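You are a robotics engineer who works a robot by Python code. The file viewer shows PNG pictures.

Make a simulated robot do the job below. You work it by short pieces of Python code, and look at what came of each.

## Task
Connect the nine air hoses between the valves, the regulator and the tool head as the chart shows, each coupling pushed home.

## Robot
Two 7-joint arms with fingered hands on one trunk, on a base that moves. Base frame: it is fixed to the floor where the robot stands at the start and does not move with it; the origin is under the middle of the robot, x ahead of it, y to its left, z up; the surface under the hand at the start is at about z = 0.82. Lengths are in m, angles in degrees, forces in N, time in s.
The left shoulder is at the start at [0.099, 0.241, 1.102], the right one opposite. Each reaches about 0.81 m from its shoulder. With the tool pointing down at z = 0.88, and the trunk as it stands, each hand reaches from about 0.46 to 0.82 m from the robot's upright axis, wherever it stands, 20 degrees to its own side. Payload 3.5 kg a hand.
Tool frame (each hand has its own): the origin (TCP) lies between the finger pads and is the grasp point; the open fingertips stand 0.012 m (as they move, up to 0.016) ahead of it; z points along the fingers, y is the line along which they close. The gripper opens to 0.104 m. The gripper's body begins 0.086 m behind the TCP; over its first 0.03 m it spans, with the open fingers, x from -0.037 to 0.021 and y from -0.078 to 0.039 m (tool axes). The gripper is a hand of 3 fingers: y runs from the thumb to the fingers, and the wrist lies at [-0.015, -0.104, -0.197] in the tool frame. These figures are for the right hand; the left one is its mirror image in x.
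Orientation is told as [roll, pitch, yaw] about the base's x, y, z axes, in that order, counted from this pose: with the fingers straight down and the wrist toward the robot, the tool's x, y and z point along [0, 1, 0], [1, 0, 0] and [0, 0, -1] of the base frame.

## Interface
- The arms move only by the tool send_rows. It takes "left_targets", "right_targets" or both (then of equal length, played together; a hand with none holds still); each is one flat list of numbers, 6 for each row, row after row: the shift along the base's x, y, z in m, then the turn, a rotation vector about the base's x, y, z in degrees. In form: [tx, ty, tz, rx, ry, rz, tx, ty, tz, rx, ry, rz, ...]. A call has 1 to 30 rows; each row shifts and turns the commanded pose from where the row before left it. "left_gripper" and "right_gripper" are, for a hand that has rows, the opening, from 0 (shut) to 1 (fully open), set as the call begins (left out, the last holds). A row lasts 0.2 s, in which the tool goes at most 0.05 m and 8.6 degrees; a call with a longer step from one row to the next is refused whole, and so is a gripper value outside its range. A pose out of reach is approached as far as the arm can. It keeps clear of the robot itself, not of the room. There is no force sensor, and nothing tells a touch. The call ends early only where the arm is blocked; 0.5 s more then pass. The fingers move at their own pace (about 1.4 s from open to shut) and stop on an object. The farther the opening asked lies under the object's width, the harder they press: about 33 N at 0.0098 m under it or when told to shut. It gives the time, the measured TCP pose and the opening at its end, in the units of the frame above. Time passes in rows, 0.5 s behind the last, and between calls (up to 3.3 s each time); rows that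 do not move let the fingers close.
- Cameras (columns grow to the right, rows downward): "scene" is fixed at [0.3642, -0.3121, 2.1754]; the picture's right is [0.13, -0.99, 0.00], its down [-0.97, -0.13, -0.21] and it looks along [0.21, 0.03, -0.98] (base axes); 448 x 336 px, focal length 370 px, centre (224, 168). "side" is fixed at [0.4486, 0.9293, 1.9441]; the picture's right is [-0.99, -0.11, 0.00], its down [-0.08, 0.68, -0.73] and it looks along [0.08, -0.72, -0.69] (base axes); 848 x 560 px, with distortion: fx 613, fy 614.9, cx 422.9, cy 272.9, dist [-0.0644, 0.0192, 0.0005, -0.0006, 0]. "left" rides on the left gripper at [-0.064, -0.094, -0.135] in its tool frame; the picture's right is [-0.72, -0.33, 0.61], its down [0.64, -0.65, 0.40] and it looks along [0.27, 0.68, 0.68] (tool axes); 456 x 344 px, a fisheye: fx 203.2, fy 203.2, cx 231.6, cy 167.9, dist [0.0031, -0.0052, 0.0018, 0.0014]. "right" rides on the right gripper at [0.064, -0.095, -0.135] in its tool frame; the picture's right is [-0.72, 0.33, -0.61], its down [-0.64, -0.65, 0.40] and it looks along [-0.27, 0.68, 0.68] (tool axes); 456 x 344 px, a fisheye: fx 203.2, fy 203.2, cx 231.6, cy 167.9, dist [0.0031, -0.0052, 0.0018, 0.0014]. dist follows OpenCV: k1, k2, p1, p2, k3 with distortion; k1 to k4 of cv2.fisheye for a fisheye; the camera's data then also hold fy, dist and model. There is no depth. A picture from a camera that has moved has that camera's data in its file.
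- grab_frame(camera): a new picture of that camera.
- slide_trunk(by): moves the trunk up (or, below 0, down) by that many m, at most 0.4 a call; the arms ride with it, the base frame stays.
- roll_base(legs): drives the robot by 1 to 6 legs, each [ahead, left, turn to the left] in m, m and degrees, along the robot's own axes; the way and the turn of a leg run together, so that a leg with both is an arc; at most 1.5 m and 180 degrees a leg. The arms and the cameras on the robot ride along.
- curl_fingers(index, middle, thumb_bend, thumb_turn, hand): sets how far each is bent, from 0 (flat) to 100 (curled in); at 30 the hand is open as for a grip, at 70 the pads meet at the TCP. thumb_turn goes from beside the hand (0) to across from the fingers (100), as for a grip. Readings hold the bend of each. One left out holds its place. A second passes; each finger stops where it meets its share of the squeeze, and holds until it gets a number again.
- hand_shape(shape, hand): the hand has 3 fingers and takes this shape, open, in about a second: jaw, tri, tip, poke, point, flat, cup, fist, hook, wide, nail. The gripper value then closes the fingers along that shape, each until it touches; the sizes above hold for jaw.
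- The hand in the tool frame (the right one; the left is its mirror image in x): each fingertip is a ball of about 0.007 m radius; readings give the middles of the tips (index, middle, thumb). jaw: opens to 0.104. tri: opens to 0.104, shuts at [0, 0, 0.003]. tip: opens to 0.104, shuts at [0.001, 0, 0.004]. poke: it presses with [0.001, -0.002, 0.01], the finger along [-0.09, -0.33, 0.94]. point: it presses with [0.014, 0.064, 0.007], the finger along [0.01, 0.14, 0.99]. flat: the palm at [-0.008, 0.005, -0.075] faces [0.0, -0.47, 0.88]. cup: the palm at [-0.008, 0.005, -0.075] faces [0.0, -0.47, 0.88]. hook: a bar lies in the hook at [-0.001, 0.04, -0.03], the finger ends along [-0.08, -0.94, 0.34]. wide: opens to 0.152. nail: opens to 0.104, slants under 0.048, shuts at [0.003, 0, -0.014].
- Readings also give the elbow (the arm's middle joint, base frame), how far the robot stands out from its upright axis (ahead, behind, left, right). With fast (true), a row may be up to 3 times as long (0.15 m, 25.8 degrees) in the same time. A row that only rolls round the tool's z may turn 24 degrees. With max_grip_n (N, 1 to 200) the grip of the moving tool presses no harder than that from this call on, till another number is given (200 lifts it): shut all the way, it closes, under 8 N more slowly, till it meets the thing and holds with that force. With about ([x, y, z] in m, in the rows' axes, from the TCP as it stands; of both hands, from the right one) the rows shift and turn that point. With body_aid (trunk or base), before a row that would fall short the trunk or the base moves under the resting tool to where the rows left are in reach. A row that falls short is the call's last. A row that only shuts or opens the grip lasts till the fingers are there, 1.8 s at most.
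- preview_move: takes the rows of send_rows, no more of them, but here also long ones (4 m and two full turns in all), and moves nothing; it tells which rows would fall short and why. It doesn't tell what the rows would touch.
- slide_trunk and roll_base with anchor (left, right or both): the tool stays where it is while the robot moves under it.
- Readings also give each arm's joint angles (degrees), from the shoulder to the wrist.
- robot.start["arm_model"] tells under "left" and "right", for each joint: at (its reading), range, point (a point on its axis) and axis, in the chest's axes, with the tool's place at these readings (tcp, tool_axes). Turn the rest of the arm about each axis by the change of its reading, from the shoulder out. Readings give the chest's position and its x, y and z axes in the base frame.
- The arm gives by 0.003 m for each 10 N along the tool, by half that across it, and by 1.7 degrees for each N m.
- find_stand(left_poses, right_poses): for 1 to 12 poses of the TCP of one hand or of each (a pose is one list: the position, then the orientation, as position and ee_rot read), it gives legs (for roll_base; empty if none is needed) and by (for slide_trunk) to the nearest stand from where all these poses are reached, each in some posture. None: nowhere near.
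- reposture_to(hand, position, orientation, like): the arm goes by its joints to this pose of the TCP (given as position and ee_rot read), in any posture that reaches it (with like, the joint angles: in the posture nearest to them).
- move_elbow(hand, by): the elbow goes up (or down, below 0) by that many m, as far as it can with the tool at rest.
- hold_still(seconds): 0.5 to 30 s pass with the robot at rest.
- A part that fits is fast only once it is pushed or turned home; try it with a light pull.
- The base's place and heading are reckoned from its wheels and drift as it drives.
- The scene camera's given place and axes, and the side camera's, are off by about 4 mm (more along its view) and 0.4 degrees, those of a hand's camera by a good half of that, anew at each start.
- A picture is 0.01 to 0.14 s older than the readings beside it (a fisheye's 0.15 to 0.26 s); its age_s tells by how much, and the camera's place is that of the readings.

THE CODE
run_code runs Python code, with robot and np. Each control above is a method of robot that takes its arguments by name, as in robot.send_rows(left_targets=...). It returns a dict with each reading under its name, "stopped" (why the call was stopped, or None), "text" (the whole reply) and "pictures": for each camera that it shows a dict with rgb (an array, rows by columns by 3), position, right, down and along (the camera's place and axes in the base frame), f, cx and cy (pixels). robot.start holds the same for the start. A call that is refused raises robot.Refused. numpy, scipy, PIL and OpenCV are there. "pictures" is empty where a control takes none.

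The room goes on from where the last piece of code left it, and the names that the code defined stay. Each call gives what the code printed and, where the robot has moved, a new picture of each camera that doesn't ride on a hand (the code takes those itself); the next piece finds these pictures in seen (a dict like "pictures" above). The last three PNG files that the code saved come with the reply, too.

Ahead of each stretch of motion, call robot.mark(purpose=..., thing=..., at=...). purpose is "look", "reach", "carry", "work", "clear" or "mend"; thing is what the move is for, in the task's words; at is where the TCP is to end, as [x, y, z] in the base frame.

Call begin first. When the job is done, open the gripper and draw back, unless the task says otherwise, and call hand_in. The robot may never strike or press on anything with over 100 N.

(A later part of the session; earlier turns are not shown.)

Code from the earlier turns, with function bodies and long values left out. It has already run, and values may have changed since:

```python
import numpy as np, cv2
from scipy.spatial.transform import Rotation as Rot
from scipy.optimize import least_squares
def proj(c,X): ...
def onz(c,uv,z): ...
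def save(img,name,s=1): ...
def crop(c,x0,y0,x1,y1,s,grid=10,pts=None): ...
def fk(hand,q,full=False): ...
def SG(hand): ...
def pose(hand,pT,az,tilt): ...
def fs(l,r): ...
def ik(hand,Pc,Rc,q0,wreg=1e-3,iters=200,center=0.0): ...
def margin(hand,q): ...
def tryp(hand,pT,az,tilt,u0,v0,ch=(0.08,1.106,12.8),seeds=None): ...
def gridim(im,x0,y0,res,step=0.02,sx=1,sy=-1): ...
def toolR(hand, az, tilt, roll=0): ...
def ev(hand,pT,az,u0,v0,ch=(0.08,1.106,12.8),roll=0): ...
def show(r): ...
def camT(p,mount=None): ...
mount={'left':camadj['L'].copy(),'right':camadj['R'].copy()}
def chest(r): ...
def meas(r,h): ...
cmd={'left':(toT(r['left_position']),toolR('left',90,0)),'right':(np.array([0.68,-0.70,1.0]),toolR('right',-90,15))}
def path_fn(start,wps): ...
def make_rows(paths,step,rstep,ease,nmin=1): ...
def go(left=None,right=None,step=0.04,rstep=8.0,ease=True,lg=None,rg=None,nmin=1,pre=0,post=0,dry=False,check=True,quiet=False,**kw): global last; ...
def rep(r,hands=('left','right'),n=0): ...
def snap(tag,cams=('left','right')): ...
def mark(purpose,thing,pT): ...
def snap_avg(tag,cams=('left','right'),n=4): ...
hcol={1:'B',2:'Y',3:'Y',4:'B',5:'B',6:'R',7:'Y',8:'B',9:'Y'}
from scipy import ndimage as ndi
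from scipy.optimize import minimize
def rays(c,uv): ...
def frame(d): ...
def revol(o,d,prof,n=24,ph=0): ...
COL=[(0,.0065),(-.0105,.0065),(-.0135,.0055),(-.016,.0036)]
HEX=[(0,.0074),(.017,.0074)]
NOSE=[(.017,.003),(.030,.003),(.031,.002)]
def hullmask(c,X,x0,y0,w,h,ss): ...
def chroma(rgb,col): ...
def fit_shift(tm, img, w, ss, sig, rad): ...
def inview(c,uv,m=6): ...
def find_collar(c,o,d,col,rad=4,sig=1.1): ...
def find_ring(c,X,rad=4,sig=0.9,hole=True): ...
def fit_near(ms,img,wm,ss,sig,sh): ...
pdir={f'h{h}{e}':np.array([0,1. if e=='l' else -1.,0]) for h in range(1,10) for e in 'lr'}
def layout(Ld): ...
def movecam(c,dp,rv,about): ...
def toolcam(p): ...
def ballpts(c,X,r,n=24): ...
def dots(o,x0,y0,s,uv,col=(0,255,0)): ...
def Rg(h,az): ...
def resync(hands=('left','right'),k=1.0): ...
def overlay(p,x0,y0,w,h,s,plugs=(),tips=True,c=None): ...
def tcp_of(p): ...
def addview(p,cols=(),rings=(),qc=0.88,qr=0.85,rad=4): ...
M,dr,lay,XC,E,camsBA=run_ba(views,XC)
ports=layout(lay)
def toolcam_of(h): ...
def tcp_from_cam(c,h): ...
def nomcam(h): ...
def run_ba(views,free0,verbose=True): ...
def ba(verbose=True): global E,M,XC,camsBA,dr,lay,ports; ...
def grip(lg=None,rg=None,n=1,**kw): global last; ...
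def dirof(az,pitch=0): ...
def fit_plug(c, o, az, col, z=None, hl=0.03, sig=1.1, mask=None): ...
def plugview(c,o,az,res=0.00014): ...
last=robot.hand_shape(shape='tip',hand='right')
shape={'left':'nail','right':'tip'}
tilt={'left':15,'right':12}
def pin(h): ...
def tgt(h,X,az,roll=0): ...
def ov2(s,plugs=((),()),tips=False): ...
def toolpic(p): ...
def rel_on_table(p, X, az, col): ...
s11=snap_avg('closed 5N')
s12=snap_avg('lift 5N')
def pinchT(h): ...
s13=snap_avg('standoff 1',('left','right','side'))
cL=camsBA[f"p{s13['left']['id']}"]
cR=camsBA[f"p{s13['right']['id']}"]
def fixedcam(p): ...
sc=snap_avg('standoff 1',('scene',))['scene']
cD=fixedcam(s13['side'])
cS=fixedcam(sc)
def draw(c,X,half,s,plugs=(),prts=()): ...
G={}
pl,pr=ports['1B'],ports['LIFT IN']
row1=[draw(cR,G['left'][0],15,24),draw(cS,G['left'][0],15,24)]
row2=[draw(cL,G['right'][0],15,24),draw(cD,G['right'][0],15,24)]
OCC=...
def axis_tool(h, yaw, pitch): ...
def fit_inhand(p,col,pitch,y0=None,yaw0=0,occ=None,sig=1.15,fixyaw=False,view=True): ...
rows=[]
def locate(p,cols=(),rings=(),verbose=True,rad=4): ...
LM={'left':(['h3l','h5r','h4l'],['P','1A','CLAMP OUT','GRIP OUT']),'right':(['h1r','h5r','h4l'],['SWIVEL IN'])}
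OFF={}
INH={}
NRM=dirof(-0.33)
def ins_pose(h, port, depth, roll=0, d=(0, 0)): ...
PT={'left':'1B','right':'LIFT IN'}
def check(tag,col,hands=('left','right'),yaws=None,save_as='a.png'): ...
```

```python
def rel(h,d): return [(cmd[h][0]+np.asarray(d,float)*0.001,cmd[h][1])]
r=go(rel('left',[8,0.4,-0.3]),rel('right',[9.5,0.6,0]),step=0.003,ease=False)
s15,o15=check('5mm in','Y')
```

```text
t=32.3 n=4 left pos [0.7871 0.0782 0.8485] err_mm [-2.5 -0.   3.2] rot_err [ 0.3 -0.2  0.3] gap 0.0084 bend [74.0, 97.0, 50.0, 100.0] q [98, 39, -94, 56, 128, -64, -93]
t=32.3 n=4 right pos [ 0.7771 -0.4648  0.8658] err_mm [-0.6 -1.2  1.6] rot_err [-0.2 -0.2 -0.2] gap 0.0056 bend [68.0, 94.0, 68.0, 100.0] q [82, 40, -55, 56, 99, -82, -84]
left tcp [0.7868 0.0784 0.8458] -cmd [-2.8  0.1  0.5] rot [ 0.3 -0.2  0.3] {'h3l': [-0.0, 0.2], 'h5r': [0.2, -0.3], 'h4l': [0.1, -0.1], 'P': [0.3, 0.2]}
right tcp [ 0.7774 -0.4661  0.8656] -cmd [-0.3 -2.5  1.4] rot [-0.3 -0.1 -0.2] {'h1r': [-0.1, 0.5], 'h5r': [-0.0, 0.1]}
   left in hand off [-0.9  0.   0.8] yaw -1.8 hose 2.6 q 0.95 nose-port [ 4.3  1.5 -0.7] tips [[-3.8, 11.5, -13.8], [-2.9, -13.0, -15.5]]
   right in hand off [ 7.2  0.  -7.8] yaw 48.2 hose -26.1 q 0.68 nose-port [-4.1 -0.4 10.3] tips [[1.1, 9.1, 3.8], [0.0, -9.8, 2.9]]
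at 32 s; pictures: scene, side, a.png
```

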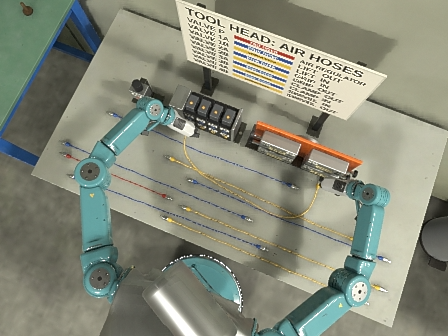

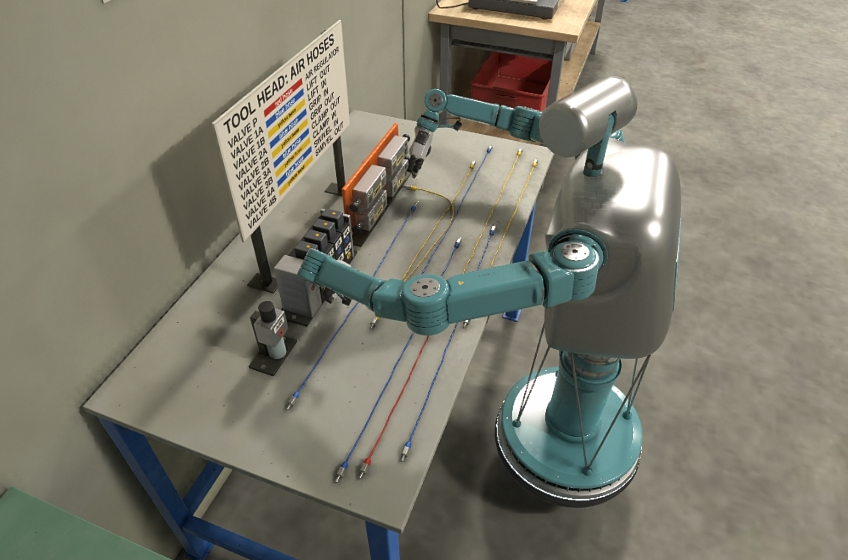

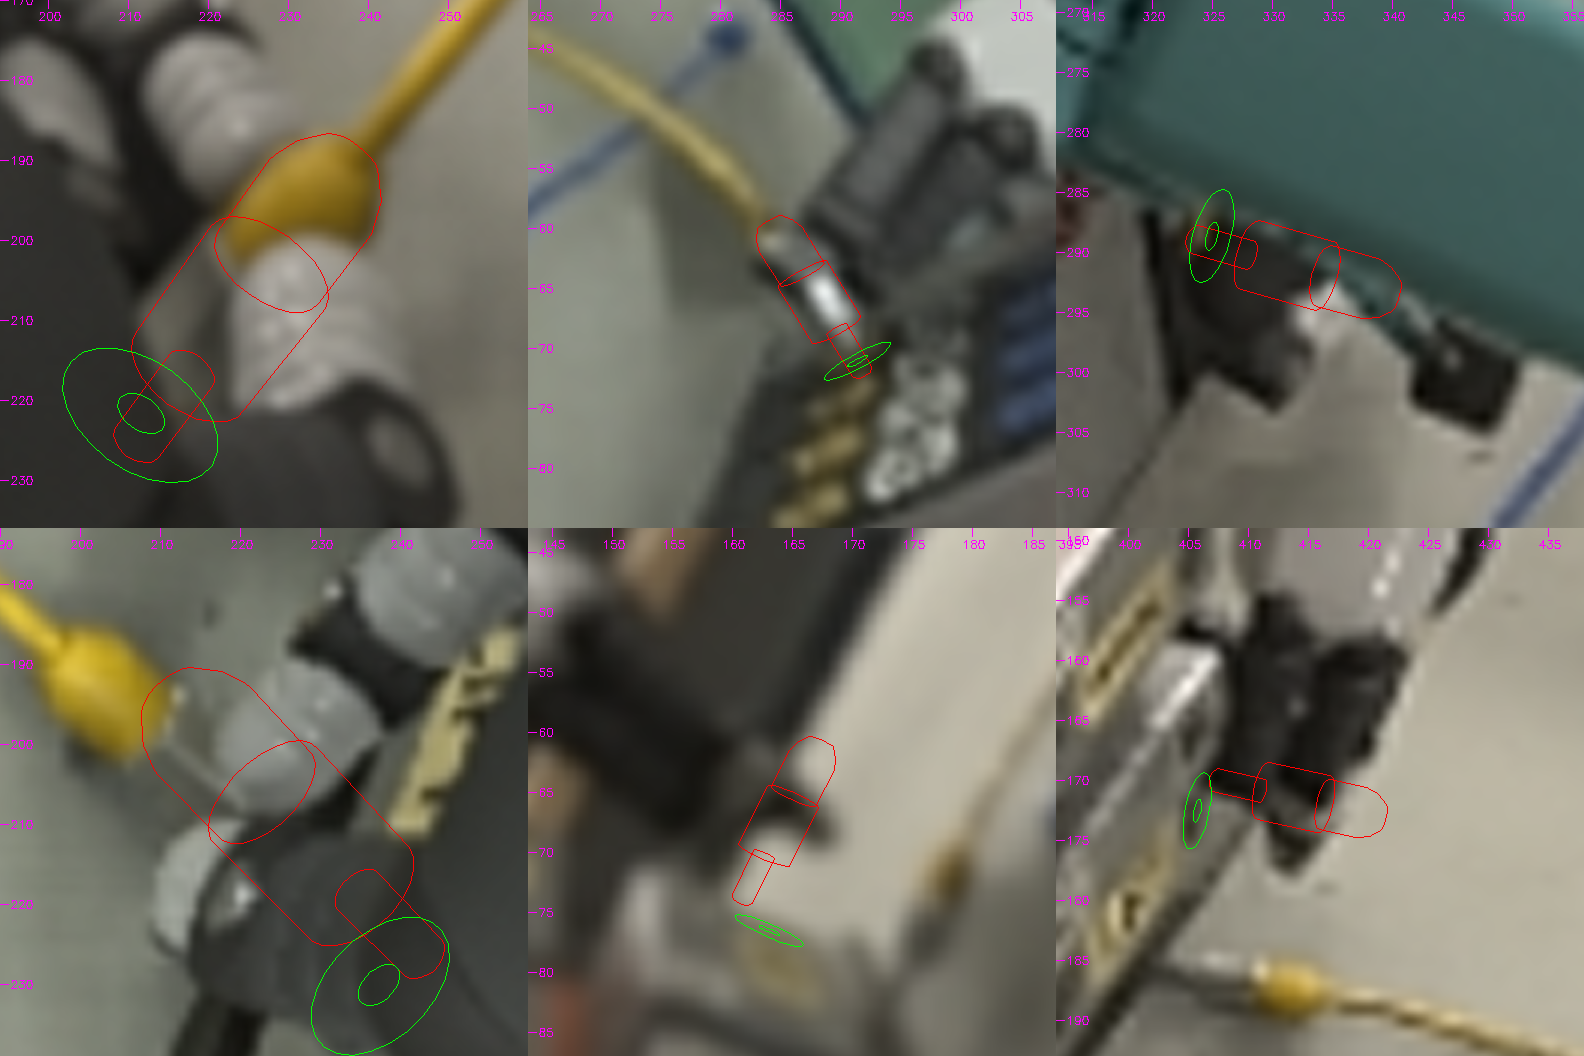

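```python
r=go(rel('left',[3,-0.6,0.3]),None,step=0.003,ease=False,lg=0,pre=2,max_grip_n=14)
s16,o16=check('8mm in','Y',hands=('left',))
```

```text
t=33.7 n=4 left pos [0.7915 0.078  0.8475] err_mm [-1.1  0.3  1.9] rot_err [ 0.3 -0.3  0.2] gap 0.0072 bend [74.0, 100.0, 50.0, 100.0] q [98, 39, -94, 55, 128, -64, -94]
left tcp [0.7897 0.0781 0.8462] -cmd [-2.9  0.4  0.6] rot [ 0.3 -0.3  0.2] {'h3l': [0.1, 0.0], 'h5r': [0.1, -0.4], 'h4l': [0.3, -0.2], 'GRIP OUT': [0.4, 0.0]}
   left in hand off [-1.  0.  1.] yaw -1.1 hose 0.3 q 0.95 nose-port [ 7.2  1.2 -0.5] tips [[-3.4, 9.6, -13.4], [-4.3, -13.0, -15.4]]
at 34 s; pictures: scene, side, a.png
```

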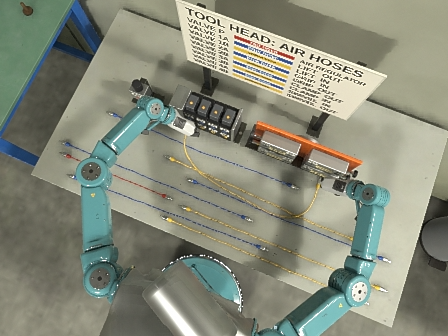

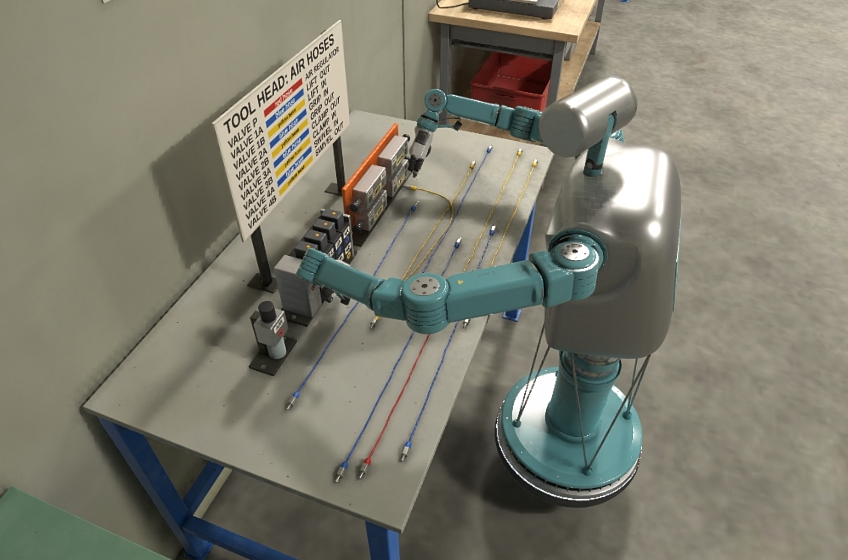

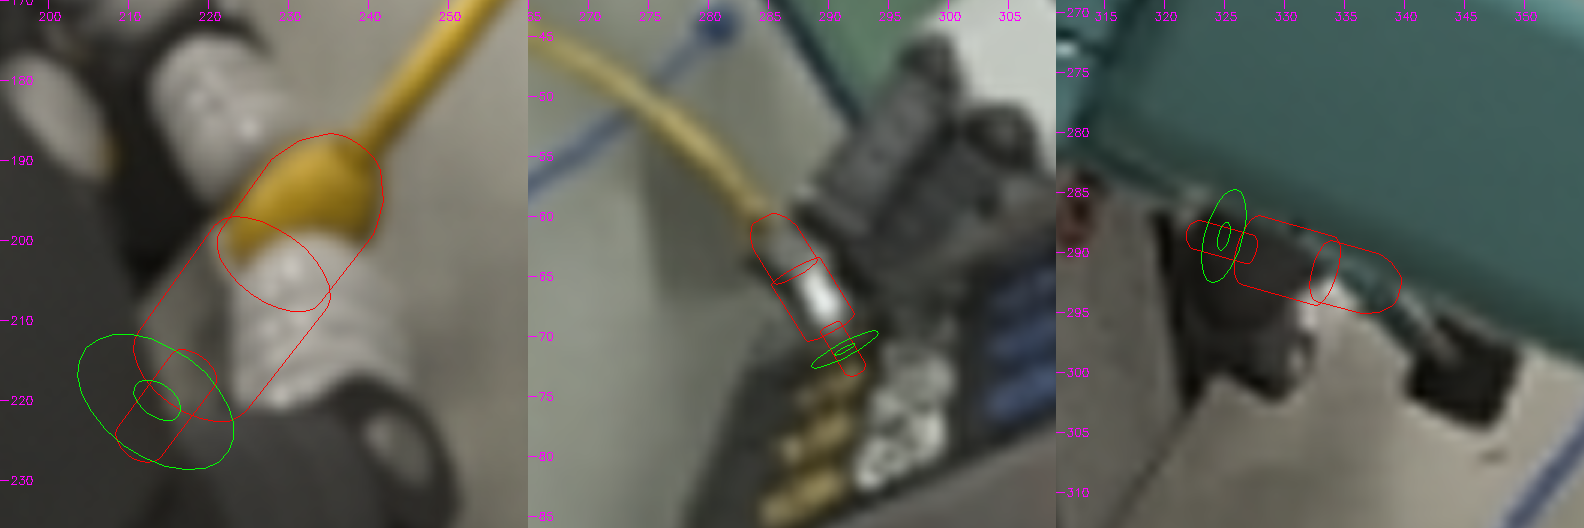

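```python
r=go(rel('left',[6,-0.4,0.2]),None,step=0.003,ease=False)
s17,o17=check('13mm in','Y',hands=('left',))
```

```text
t=34.6 n=3 left pos [0.7933 0.077  0.848 ] err_mm [-5.3 -0.2  2.2] rot_err [ 0.2 -0.   0. ] gap 0.0073 bend [74.0, 100.0, 50.0, 100.0] q [98, 38, -93, 53, 128, -65, -94]
left tcp [0.7921 0.0778 0.847 ] -cmd [-6.5  0.5  1.2] rot [ 0.3 -0.   0. ] {'h3l': [-0.2, -0.2], 'h5r': [0.5, -0.2], 'h4l': [0.3, -0.1]}
   left in hand off [-1.7  0.   0.6] yaw -3.7 hose -2.6 q 0.94 nose-port [8.9 0.8 0.4] tips [[-3.4, 9.6, -13.4], [-4.3, -13.0, -15.4]]
at 35 s; pictures: scene, side, a.png
```

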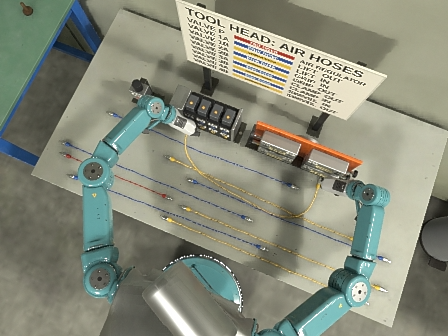

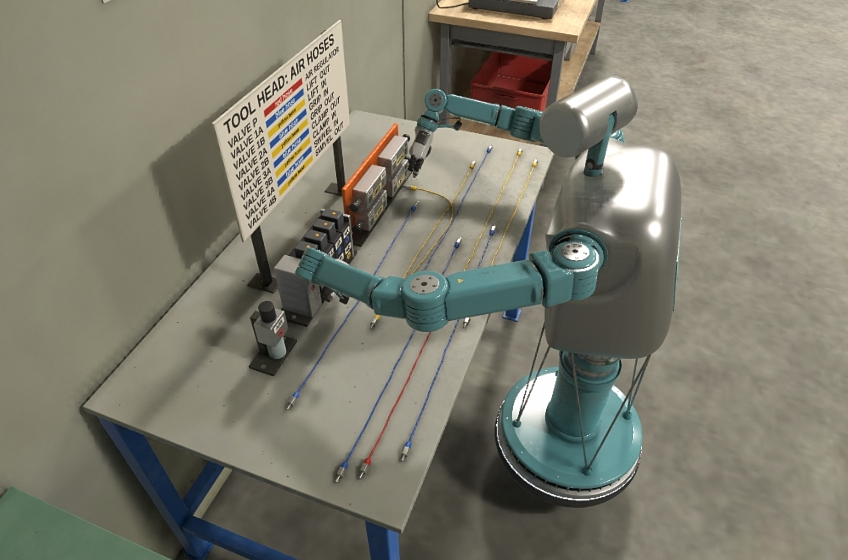

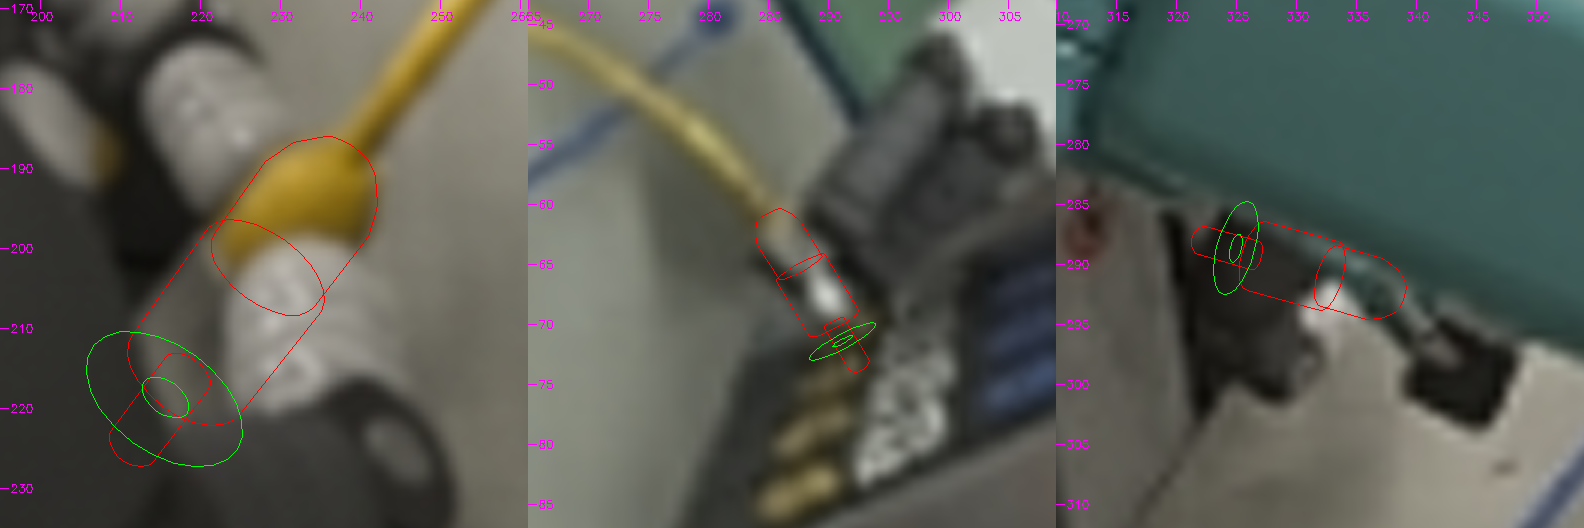

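```python
cR=o17['right'][0]; cD=fixedcam(s17['side']); cL=o17['left'][0]
def lines(o,c,x0,y0,s,segs,col=(0,255,0)):
    for a,b in segs:
        X=np.linspace(a,b,12); cv2.polylines(o,[np.round((proj(c,X)-[x0,y0])*s).astype(np.int32)],False,col,1)
    return o
uf=ports['1B'][0]
segs=[([uf,v,0.83],[uf,v,0.955]) for v in(0.078,0.123,0.033)]+[([uf,0.15,0.955],[uf,-0.08,0.955])]
a=lines(crop(cR,270,10,360,100,9),cR,270,10,9,segs); b=lines(crop(cD,285,235,375,325,9),cD,285,235,9,segs)
save(np.hstack([a,b]),'a.png')
im=(255*(s17['left']['rgb']/255.)**0.6).astype(np.uint8)
save(crop(im,60,100,300,330,6),'b.png')
print(last['left_fingertips'],last['left_bend'])
```

```text
[[-0.0034, 0.0096, -0.0134], [0.0088, -0.0033, -0.0594], [-0.0043, -0.013, -0.0154]] [74.0, 100.0, 50.0, 100.0]
at 35 s; pictures: a.png, b.png
```

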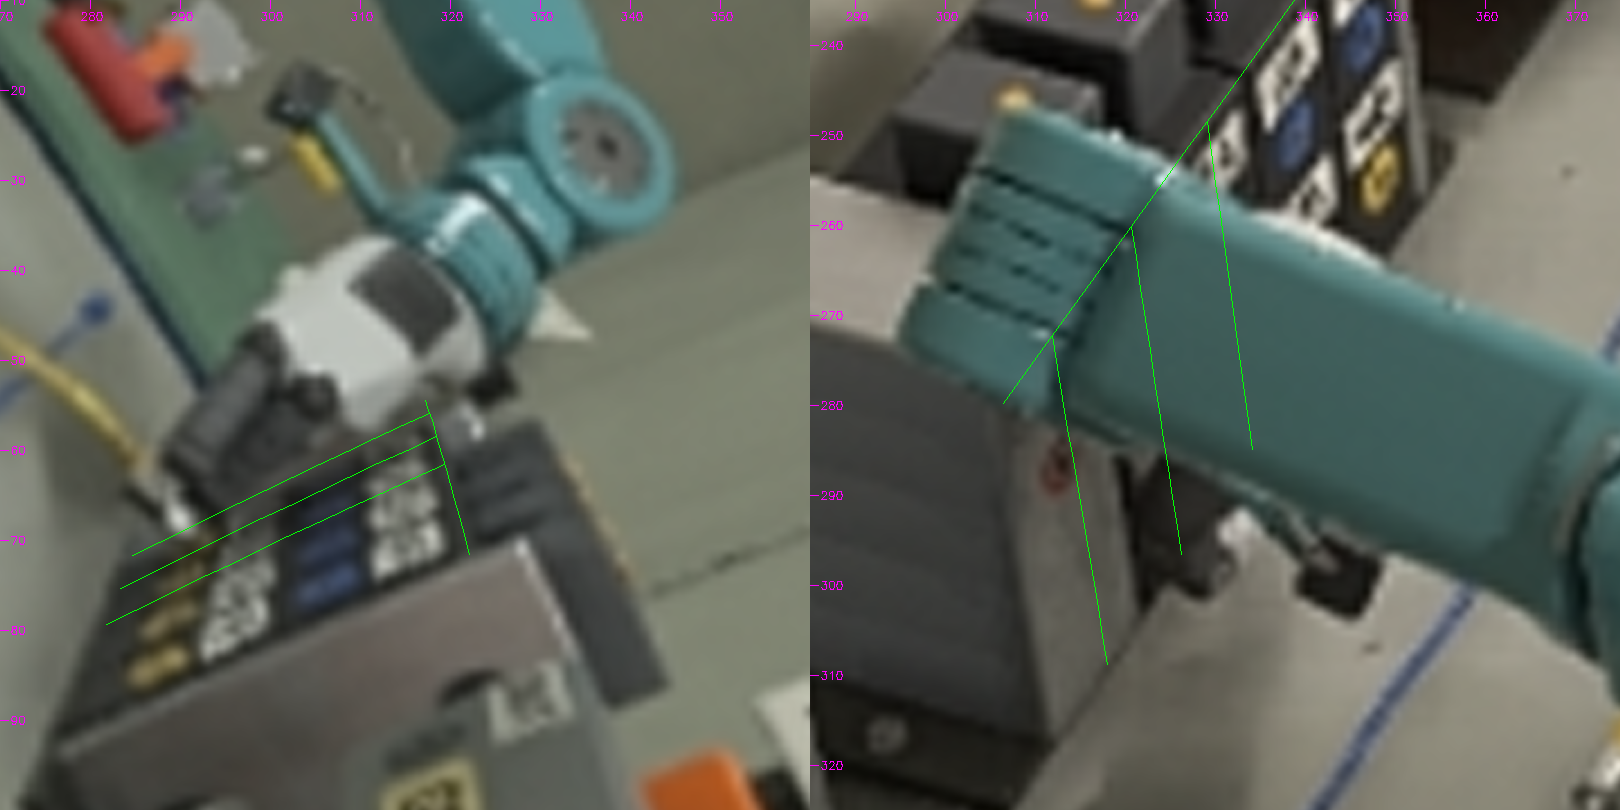

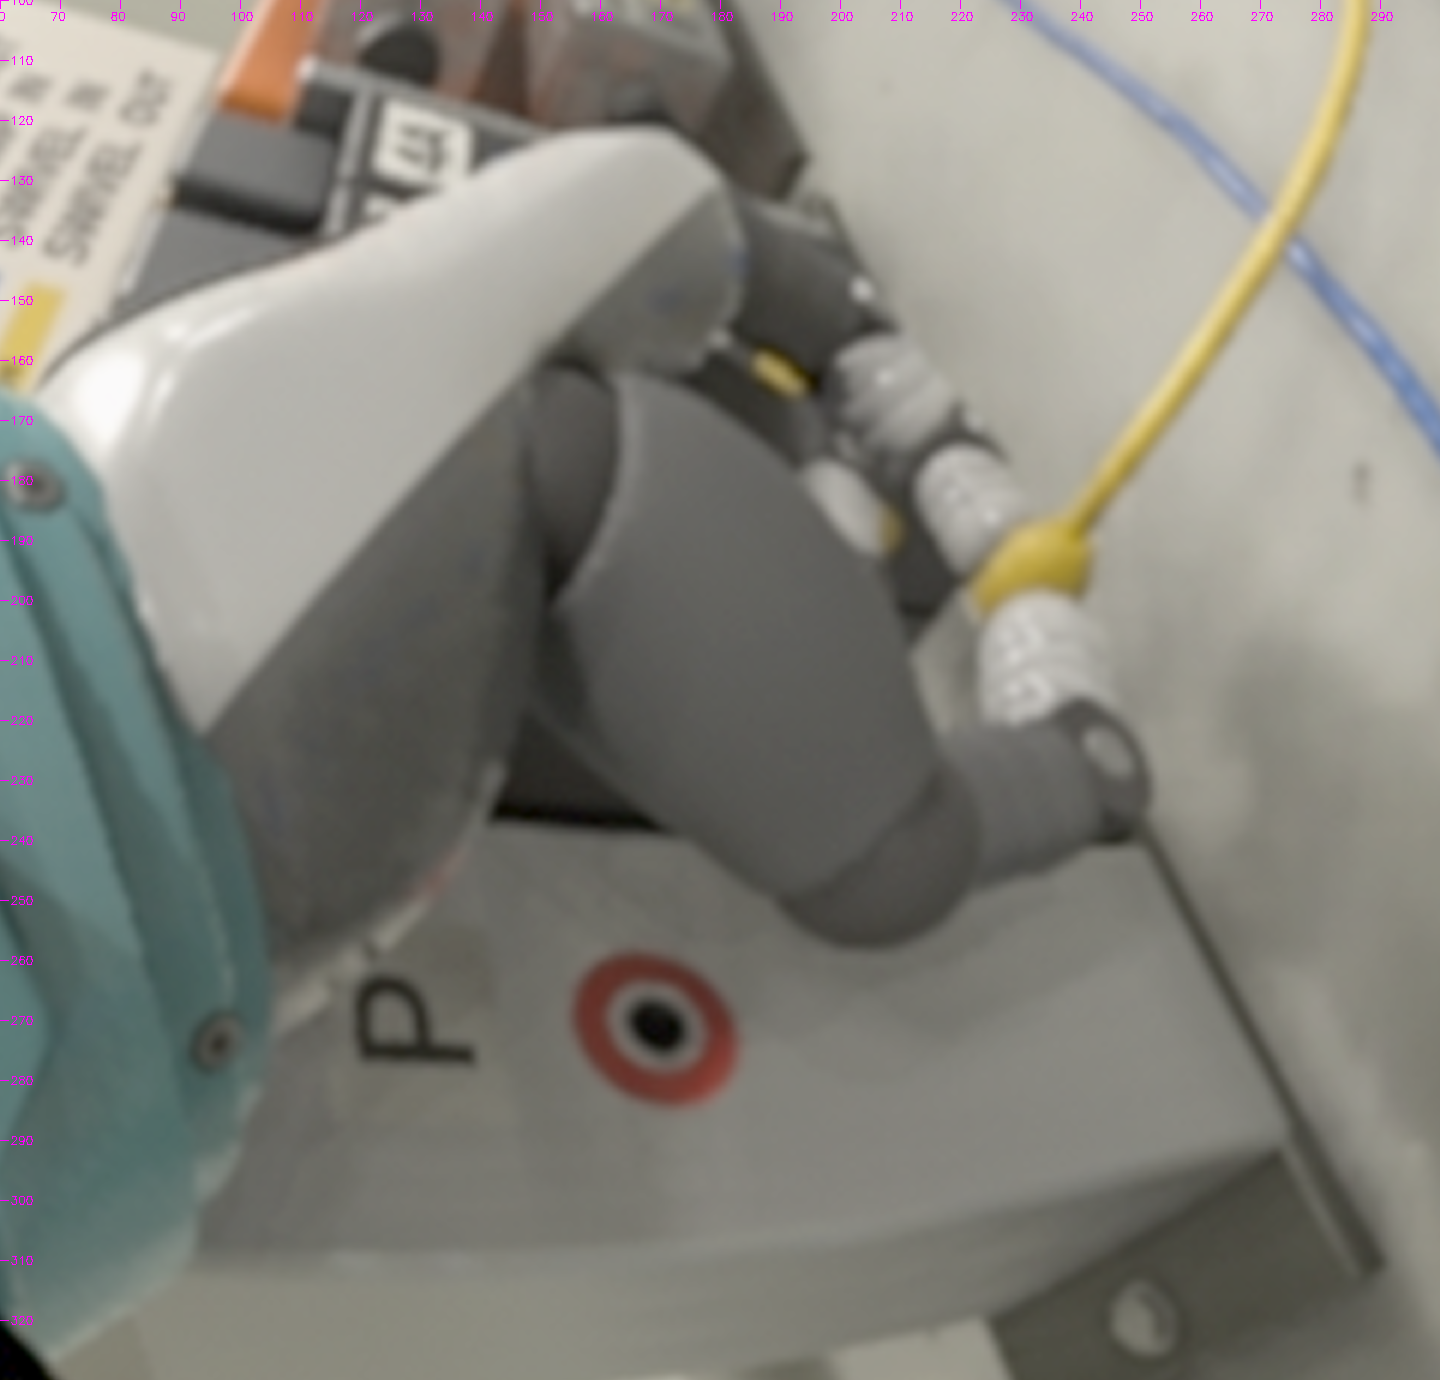

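```python
r=go(rel('left',[2,0,0]),None,step=0.003,ease=False,lg=0,pre=2,max_grip_n=25)
s18,o18=check('push more','Y',hands=('left',))
```

```text
t=35.7 n=3 left pos [0.7954 0.0785 0.8483] err_mm [-5.2  1.2  2.5] rot_err [ 0.2 -0.   0. ] gap 0.0076 bend [75.0, 100.0, 50.0, 100.0] q [98, 37, -93, 52, 128, -66, -95]
left tcp [0.7936 0.0777 0.8467] -cmd [-7.   0.4  0.8] rot [ 0.3 -0.1  0. ] {'h3l': [-0.3, -0.2], 'h5r': [0.4, -0.2], 'h4l': [0.1, -0.1], 'GRIP OUT': [0.3, -0.1]}
   left in hand off [-2.4  0.  -0. ] yaw -3.9 hose 0.6 q 0.91 nose-port [9.5 0.8 0.5] tips [[-4.3, 9.7, -14.1], [-5.4, -11.0, -16.9]]
at 36 s; pictures: scene, side, a.png
```

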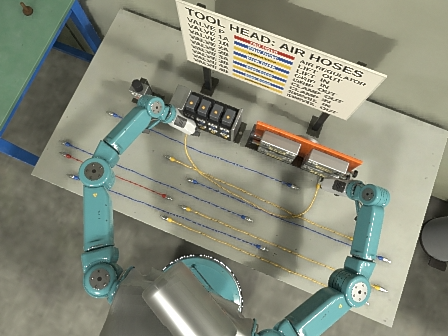

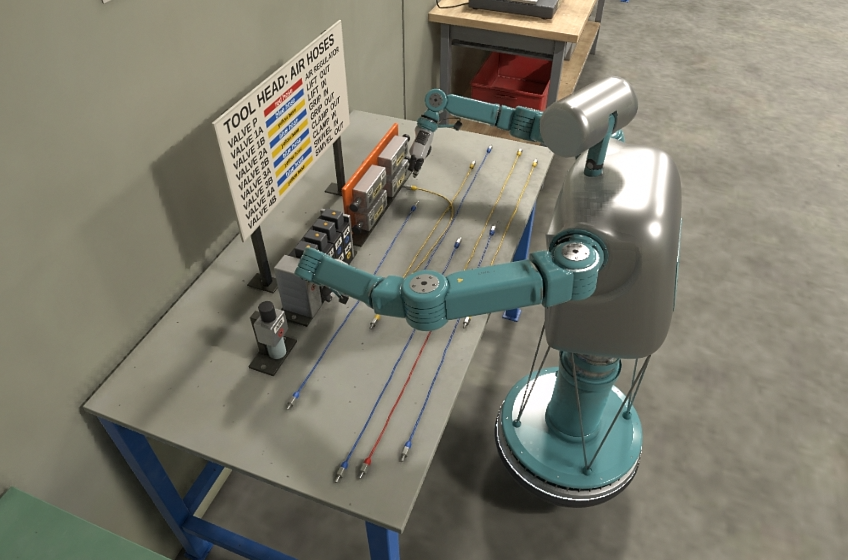

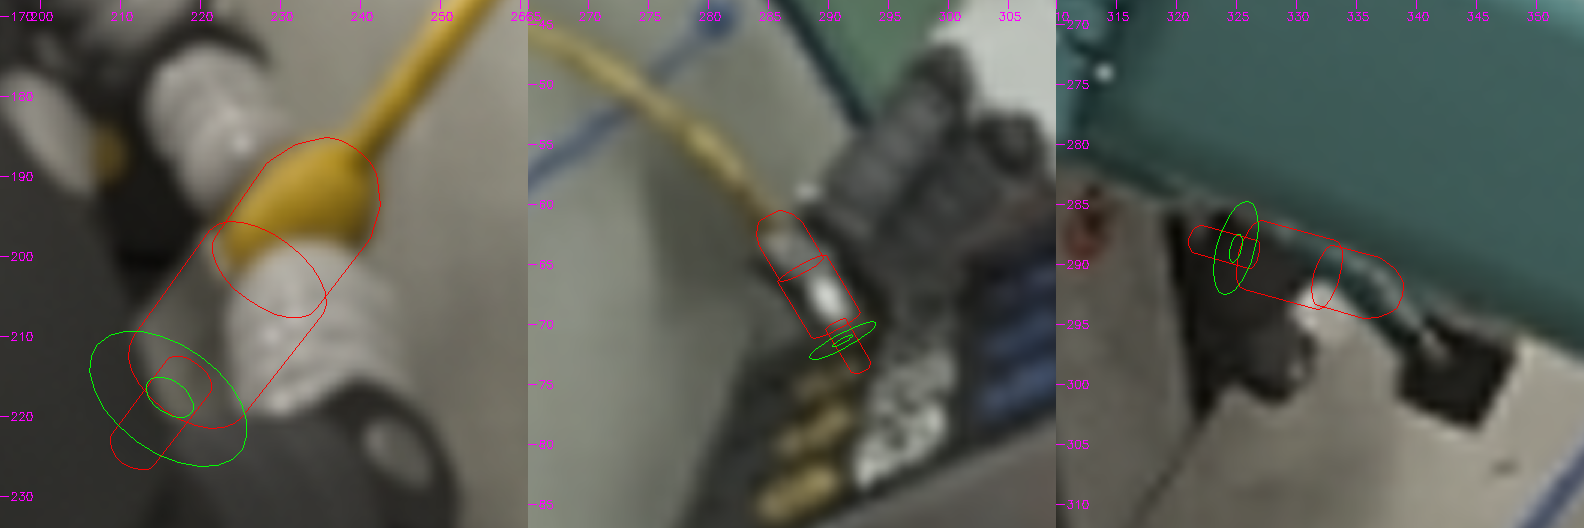

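```python
r=go(rel('left',[-10,0,0]),None,step=0.004,ease=False)
s19,o19=check('pull','Y',hands=('left',))
```

```text
t=36.6 n=3 left pos [0.7928 0.0785 0.8478] err_mm [2.2 1.2 2. ] rot_err [ 0.2 -0.3  0.3] gap 0.0069 bend [75.0, 100.0, 50.0, 100.0] q [98, 39, -93, 55, 127, -64, -93]
left tcp [0.7921 0.0788 0.8469] -cmd [1.5 1.6 1.1] rot [ 0.3 -0.4  0.4] {'h3l': [-0.4, -0.0], 'h5r': [0.3, -0.1], 'h4l': [0.1, 0.0], 'GRIP OUT': [0.3, 0.1]}
   left in hand off [-0.3  0.   0.5] yaw -4.6 hose -0.8 q 0.95 nose-port [10.2  2.   0.9] tips [[-4.3, 9.7, -14.1], [-2.8, -12.0, -15.2]]
at 37 s; pictures: scene, side, a.png
```

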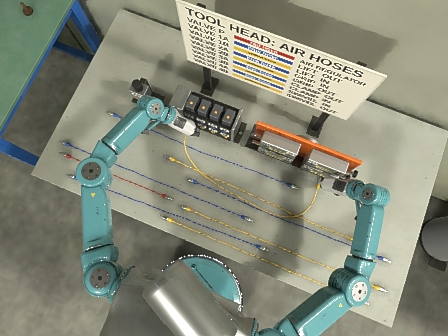

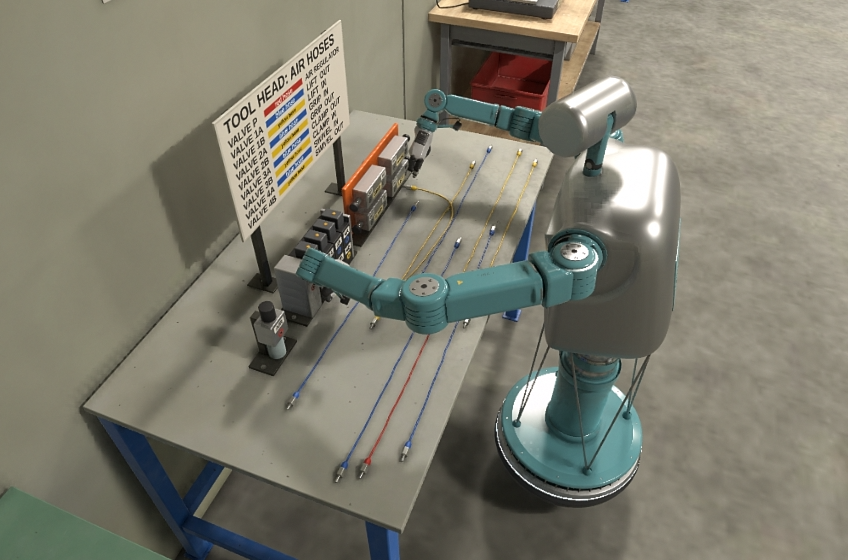

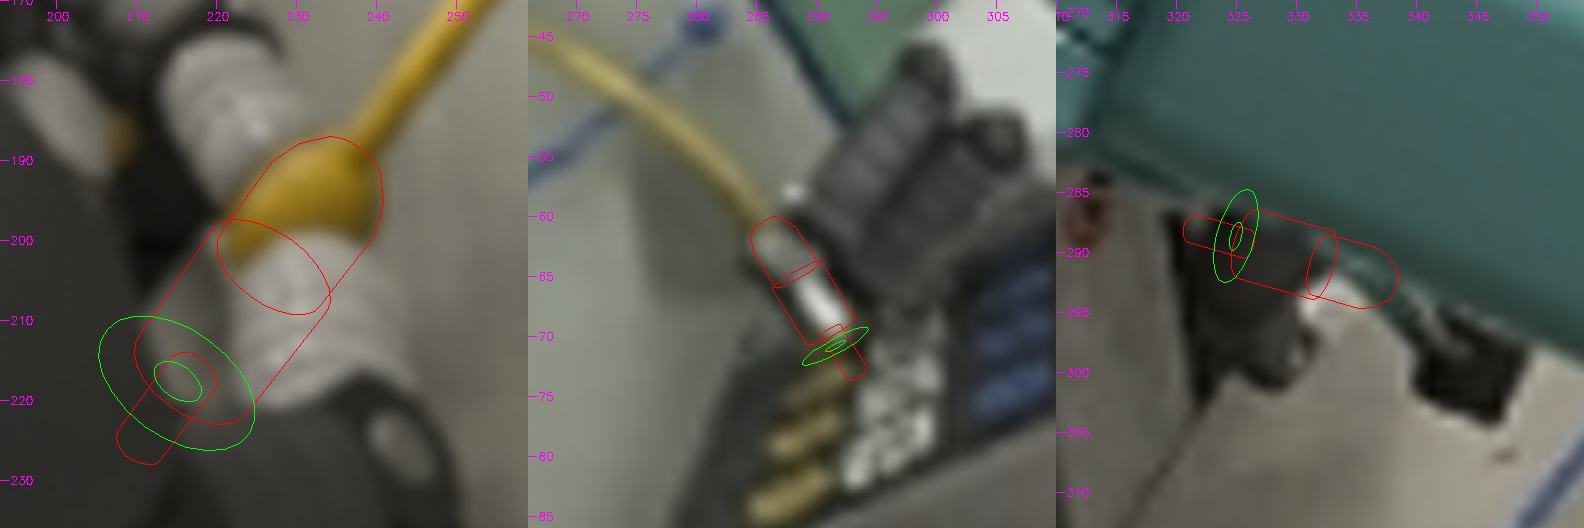

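```python
mark('clear','coupling in VALVE 1B',[0.755,0.085,0.90])
r=go(rel('left',[4,0.8,0]),None,lg=0.25,post=1,ease=False)
r=go([(cmd['left'][0]+[-0.008,0,0.02],cmd['left'][1]),(cmd['left'][0]+[-0.04,0.005,0.045],cmd['left'][1])],None,step=0.02)
s20=snap_avg('clear 1B',('left','right','side'))
cL,_,_=locate(s20['left'],['h3l','h5r','h4l'],['P','1A','2B','3B','2A']); cR,PR,RR=locate(s20['right'],*LM['right']); cD=fixedcam(s20['side'])
def seated(port,depth=0.010): return (ports[port]+(depth-0.031)*NRM,NRM)
g=seated('1B')
o,a,q=fit_plug(cR,onz(cR,(203,193),lay['zc']),0,'Y'); print(o,a,q); plR=(o,a); g2=(o+0.007*dirof(a),dirof(a))
save(np.vstack([np.hstack([draw(cL,g[0],33,8,[g],[ports['1B']]),draw(cR,g[0],22,12,[g],[ports['1B']]),draw(cD,g[0],22,12,[g],[ports['1B']])]),
 np.hstack([draw(cR,g2[0],33,8,[g2]),draw(cL,g2[0],22,12,[g2]),draw(cD,g2[0],22,12,[g2])])]),'a.png')
save(np.hstack([s20['left']['rgb'],s20['right']['rgb']]),'b.png',2)
save(np.hstack([draw(cR,g[0],15,24),draw(cD,g[0],15,24)]),'c.png')
```

```text
t=37.4 n=2 left pos [0.793  0.0772 0.8485] err_mm [-1.6 -0.9  2.7] rot_err [ 0.3 -0.2  0. ] gap 0.0149 bend [73.0, 100.0, 50.0, 100.0] q [98, 38, -93, 54, 127, -65, -94]
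t=39.0 n=5 left pos [0.7537 0.0822 0.8922] err_mm [-0.9 -0.9  1.4] rot_err [ 0.3 -0.2  0.1] gap 0.0259 bend [71.0, 93.0, 50.0, 100.0] q [104, 49, -95, 73, 126, -63, -84]
left tcp [0.752  0.0834 0.891 ] -cmd [-2.6  0.3  0.2] rot [ 0.3 -0.2  0.2] {'h3l': [0.0, -0.1], 'h5r': [0.0, -0.1], 'h4l': [-0.1, -0.2], '2B': [0.2, 0.4]}
right tcp [ 0.7779 -0.4652  0.8645] -cmd [ 0.2 -1.6  0.2] rot [-0.1 -0.1 -0.2] {'h1r': [0.0, 0.2], 'h5r': [-0.2, -0.1]}
[ 0.7736 -0.4419  0.8257] 5.5302566668257915 0.9730937018420439
at 39 s; pictures: scene, side, a.png, b.png, c.png
```

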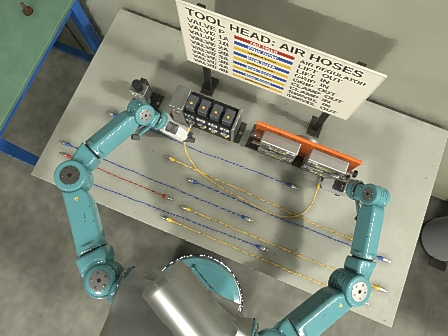

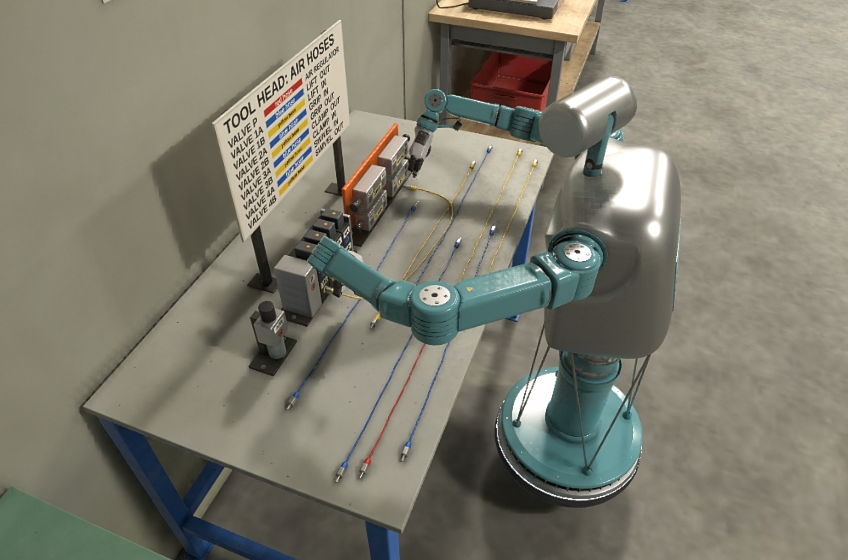

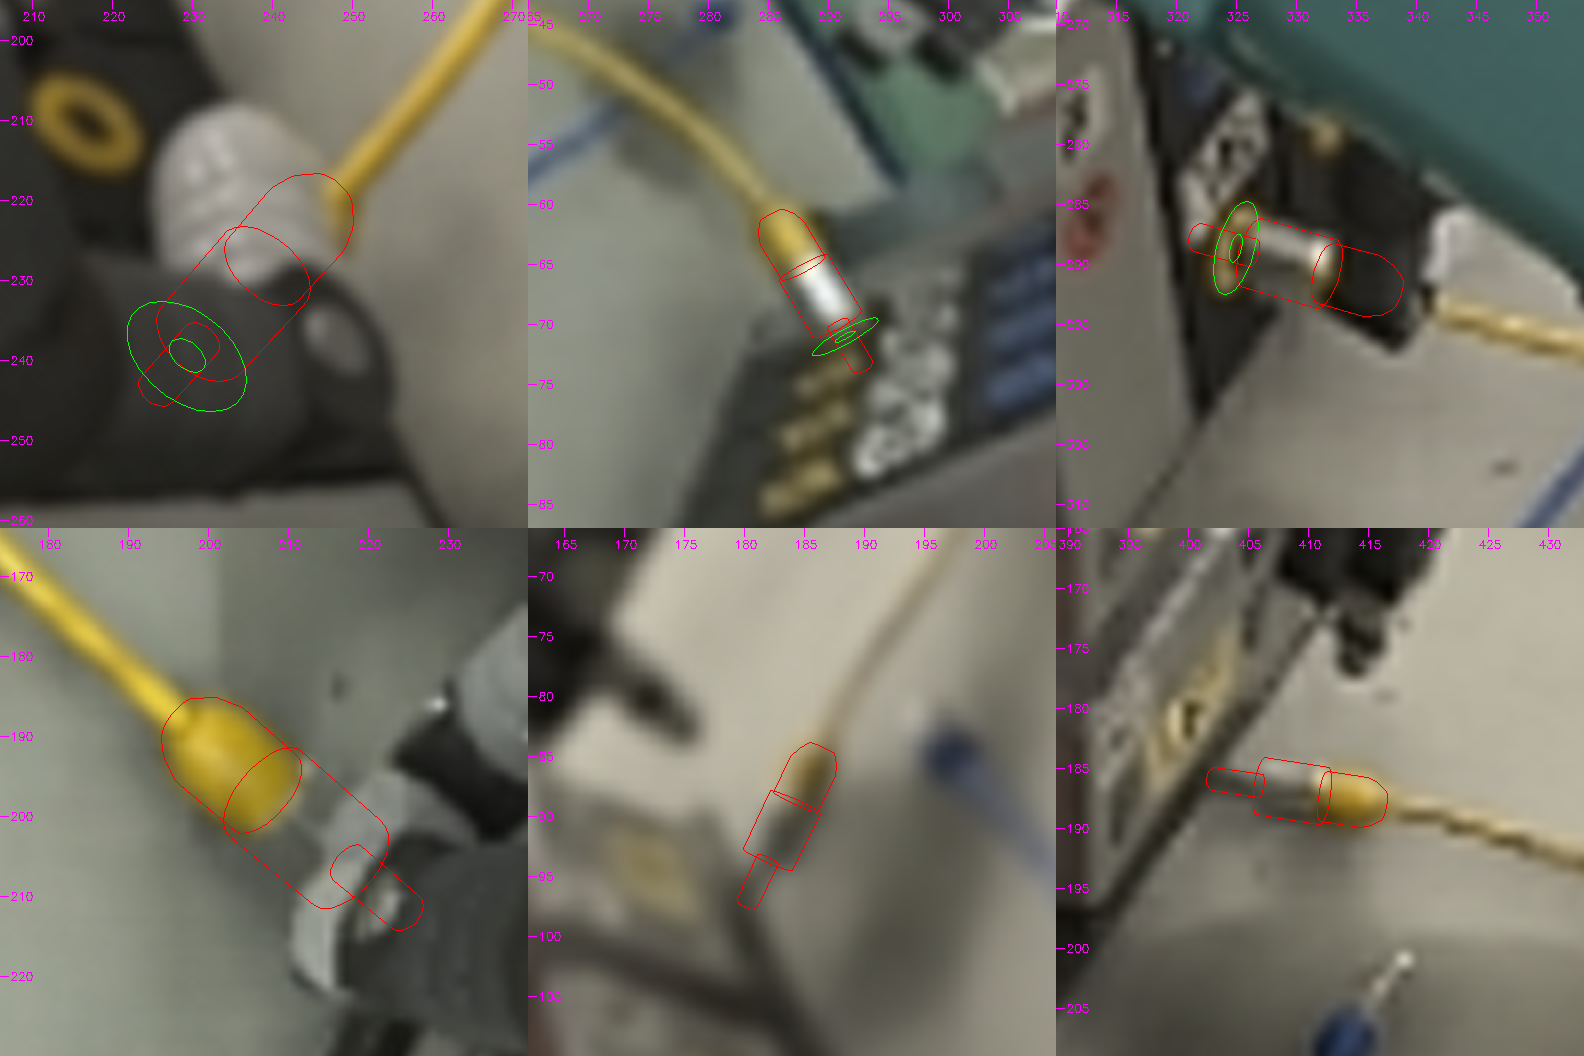

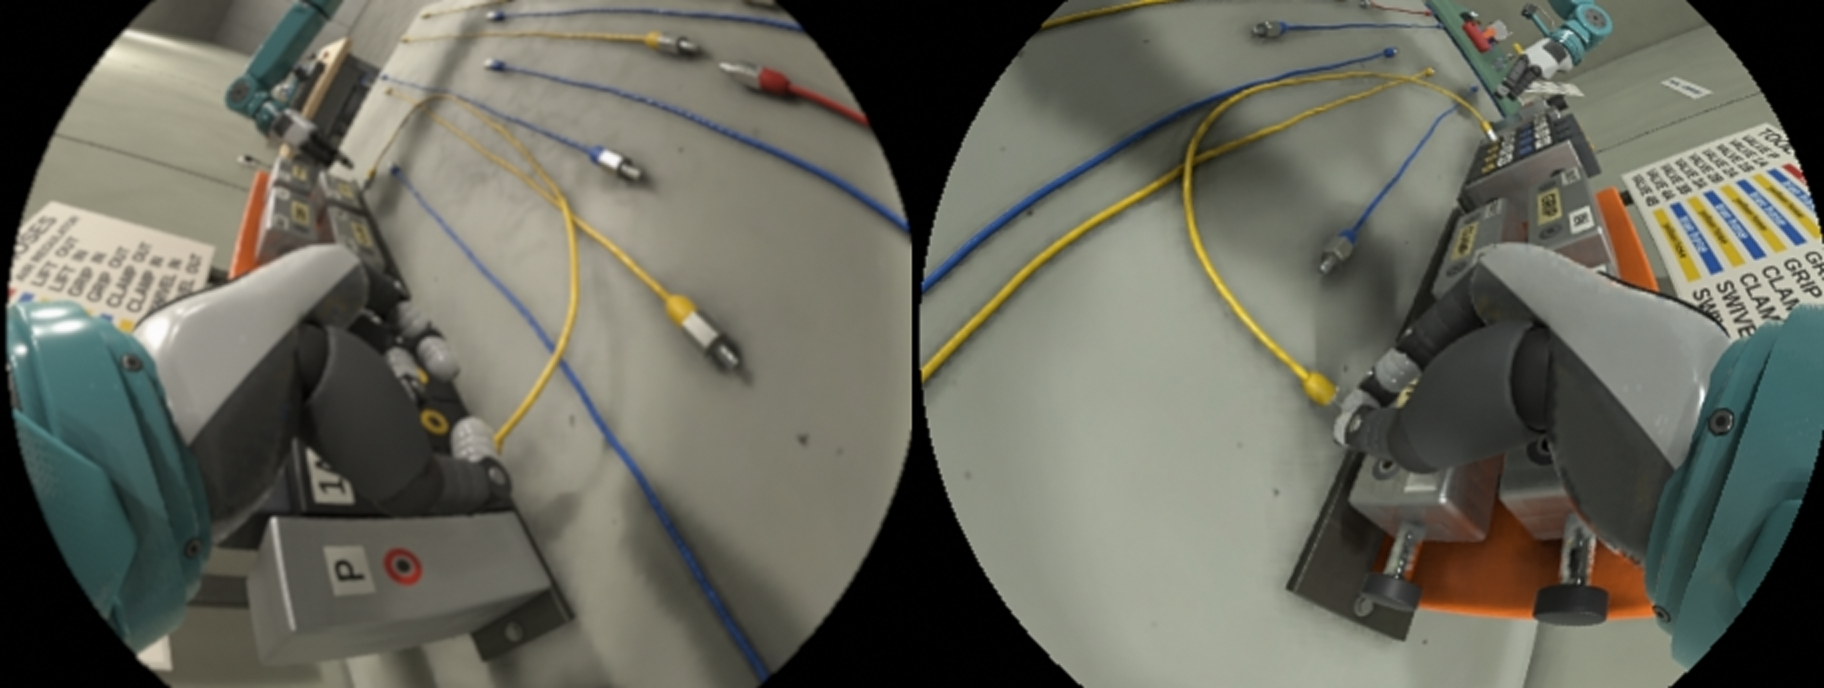

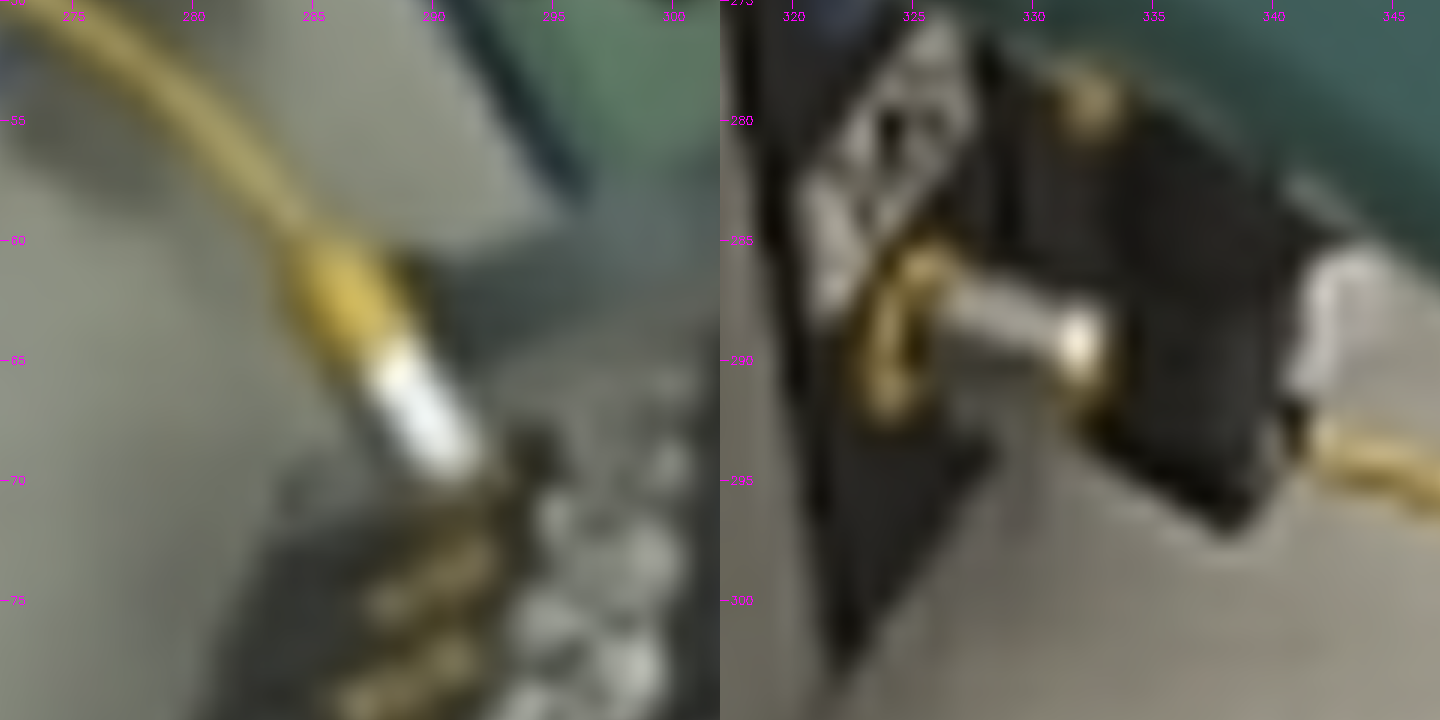

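```python
mark('mend','yellow hose, fallen coupling for LIFT IN',[0.779,-0.441,0.815])
last=robot.hand_shape(shape='nail',hand='right'); shape['right']='nail'; tilt['right']=15
OCC[('right','nail')]=[(463.2-x-2.8,y+2.6) for x,y in OCC[('left','nail')]]
zt=lay['zc']-0.0065
def grasp_pose(h,o,az,up=0.0,off=None):
    X=np.r_[(o+0.002*dirof(az))[:2],zt+0.0065+up]; p,R_=tgt(h,X,az)
    return (p-(0 if off is None else off),R_)
hv=grasp_pose('right',*plR,up=0.030); hv=(hv[0]+[-0.004,0,0],hv[1])
r=go(None,[hv],rg=0.23,nmin=6)
s21=snap_avg('hover fallen',('right',))
save(s21['right']['rgb'],'a.png',3.5)
print(r['right_fingertips'])
```

```text
t=41.7 n=6 right pos [ 0.7747 -0.4421  0.8435] err_mm [-2.9 -0.9  0.9] rot_err [-0.   0.  -0.1] gap 0.0271 bend [71.0, 93.0, 50.0, 100.0] q [79, 38, -54, 57, 99, -80, -90]
[[0.0022, 0.02, -0.0138], [-0.0105, -0.0041, -0.0464], [0.0026, -0.0212, -0.0142]]
at 42 s; pictures: scene, side, a.png
```

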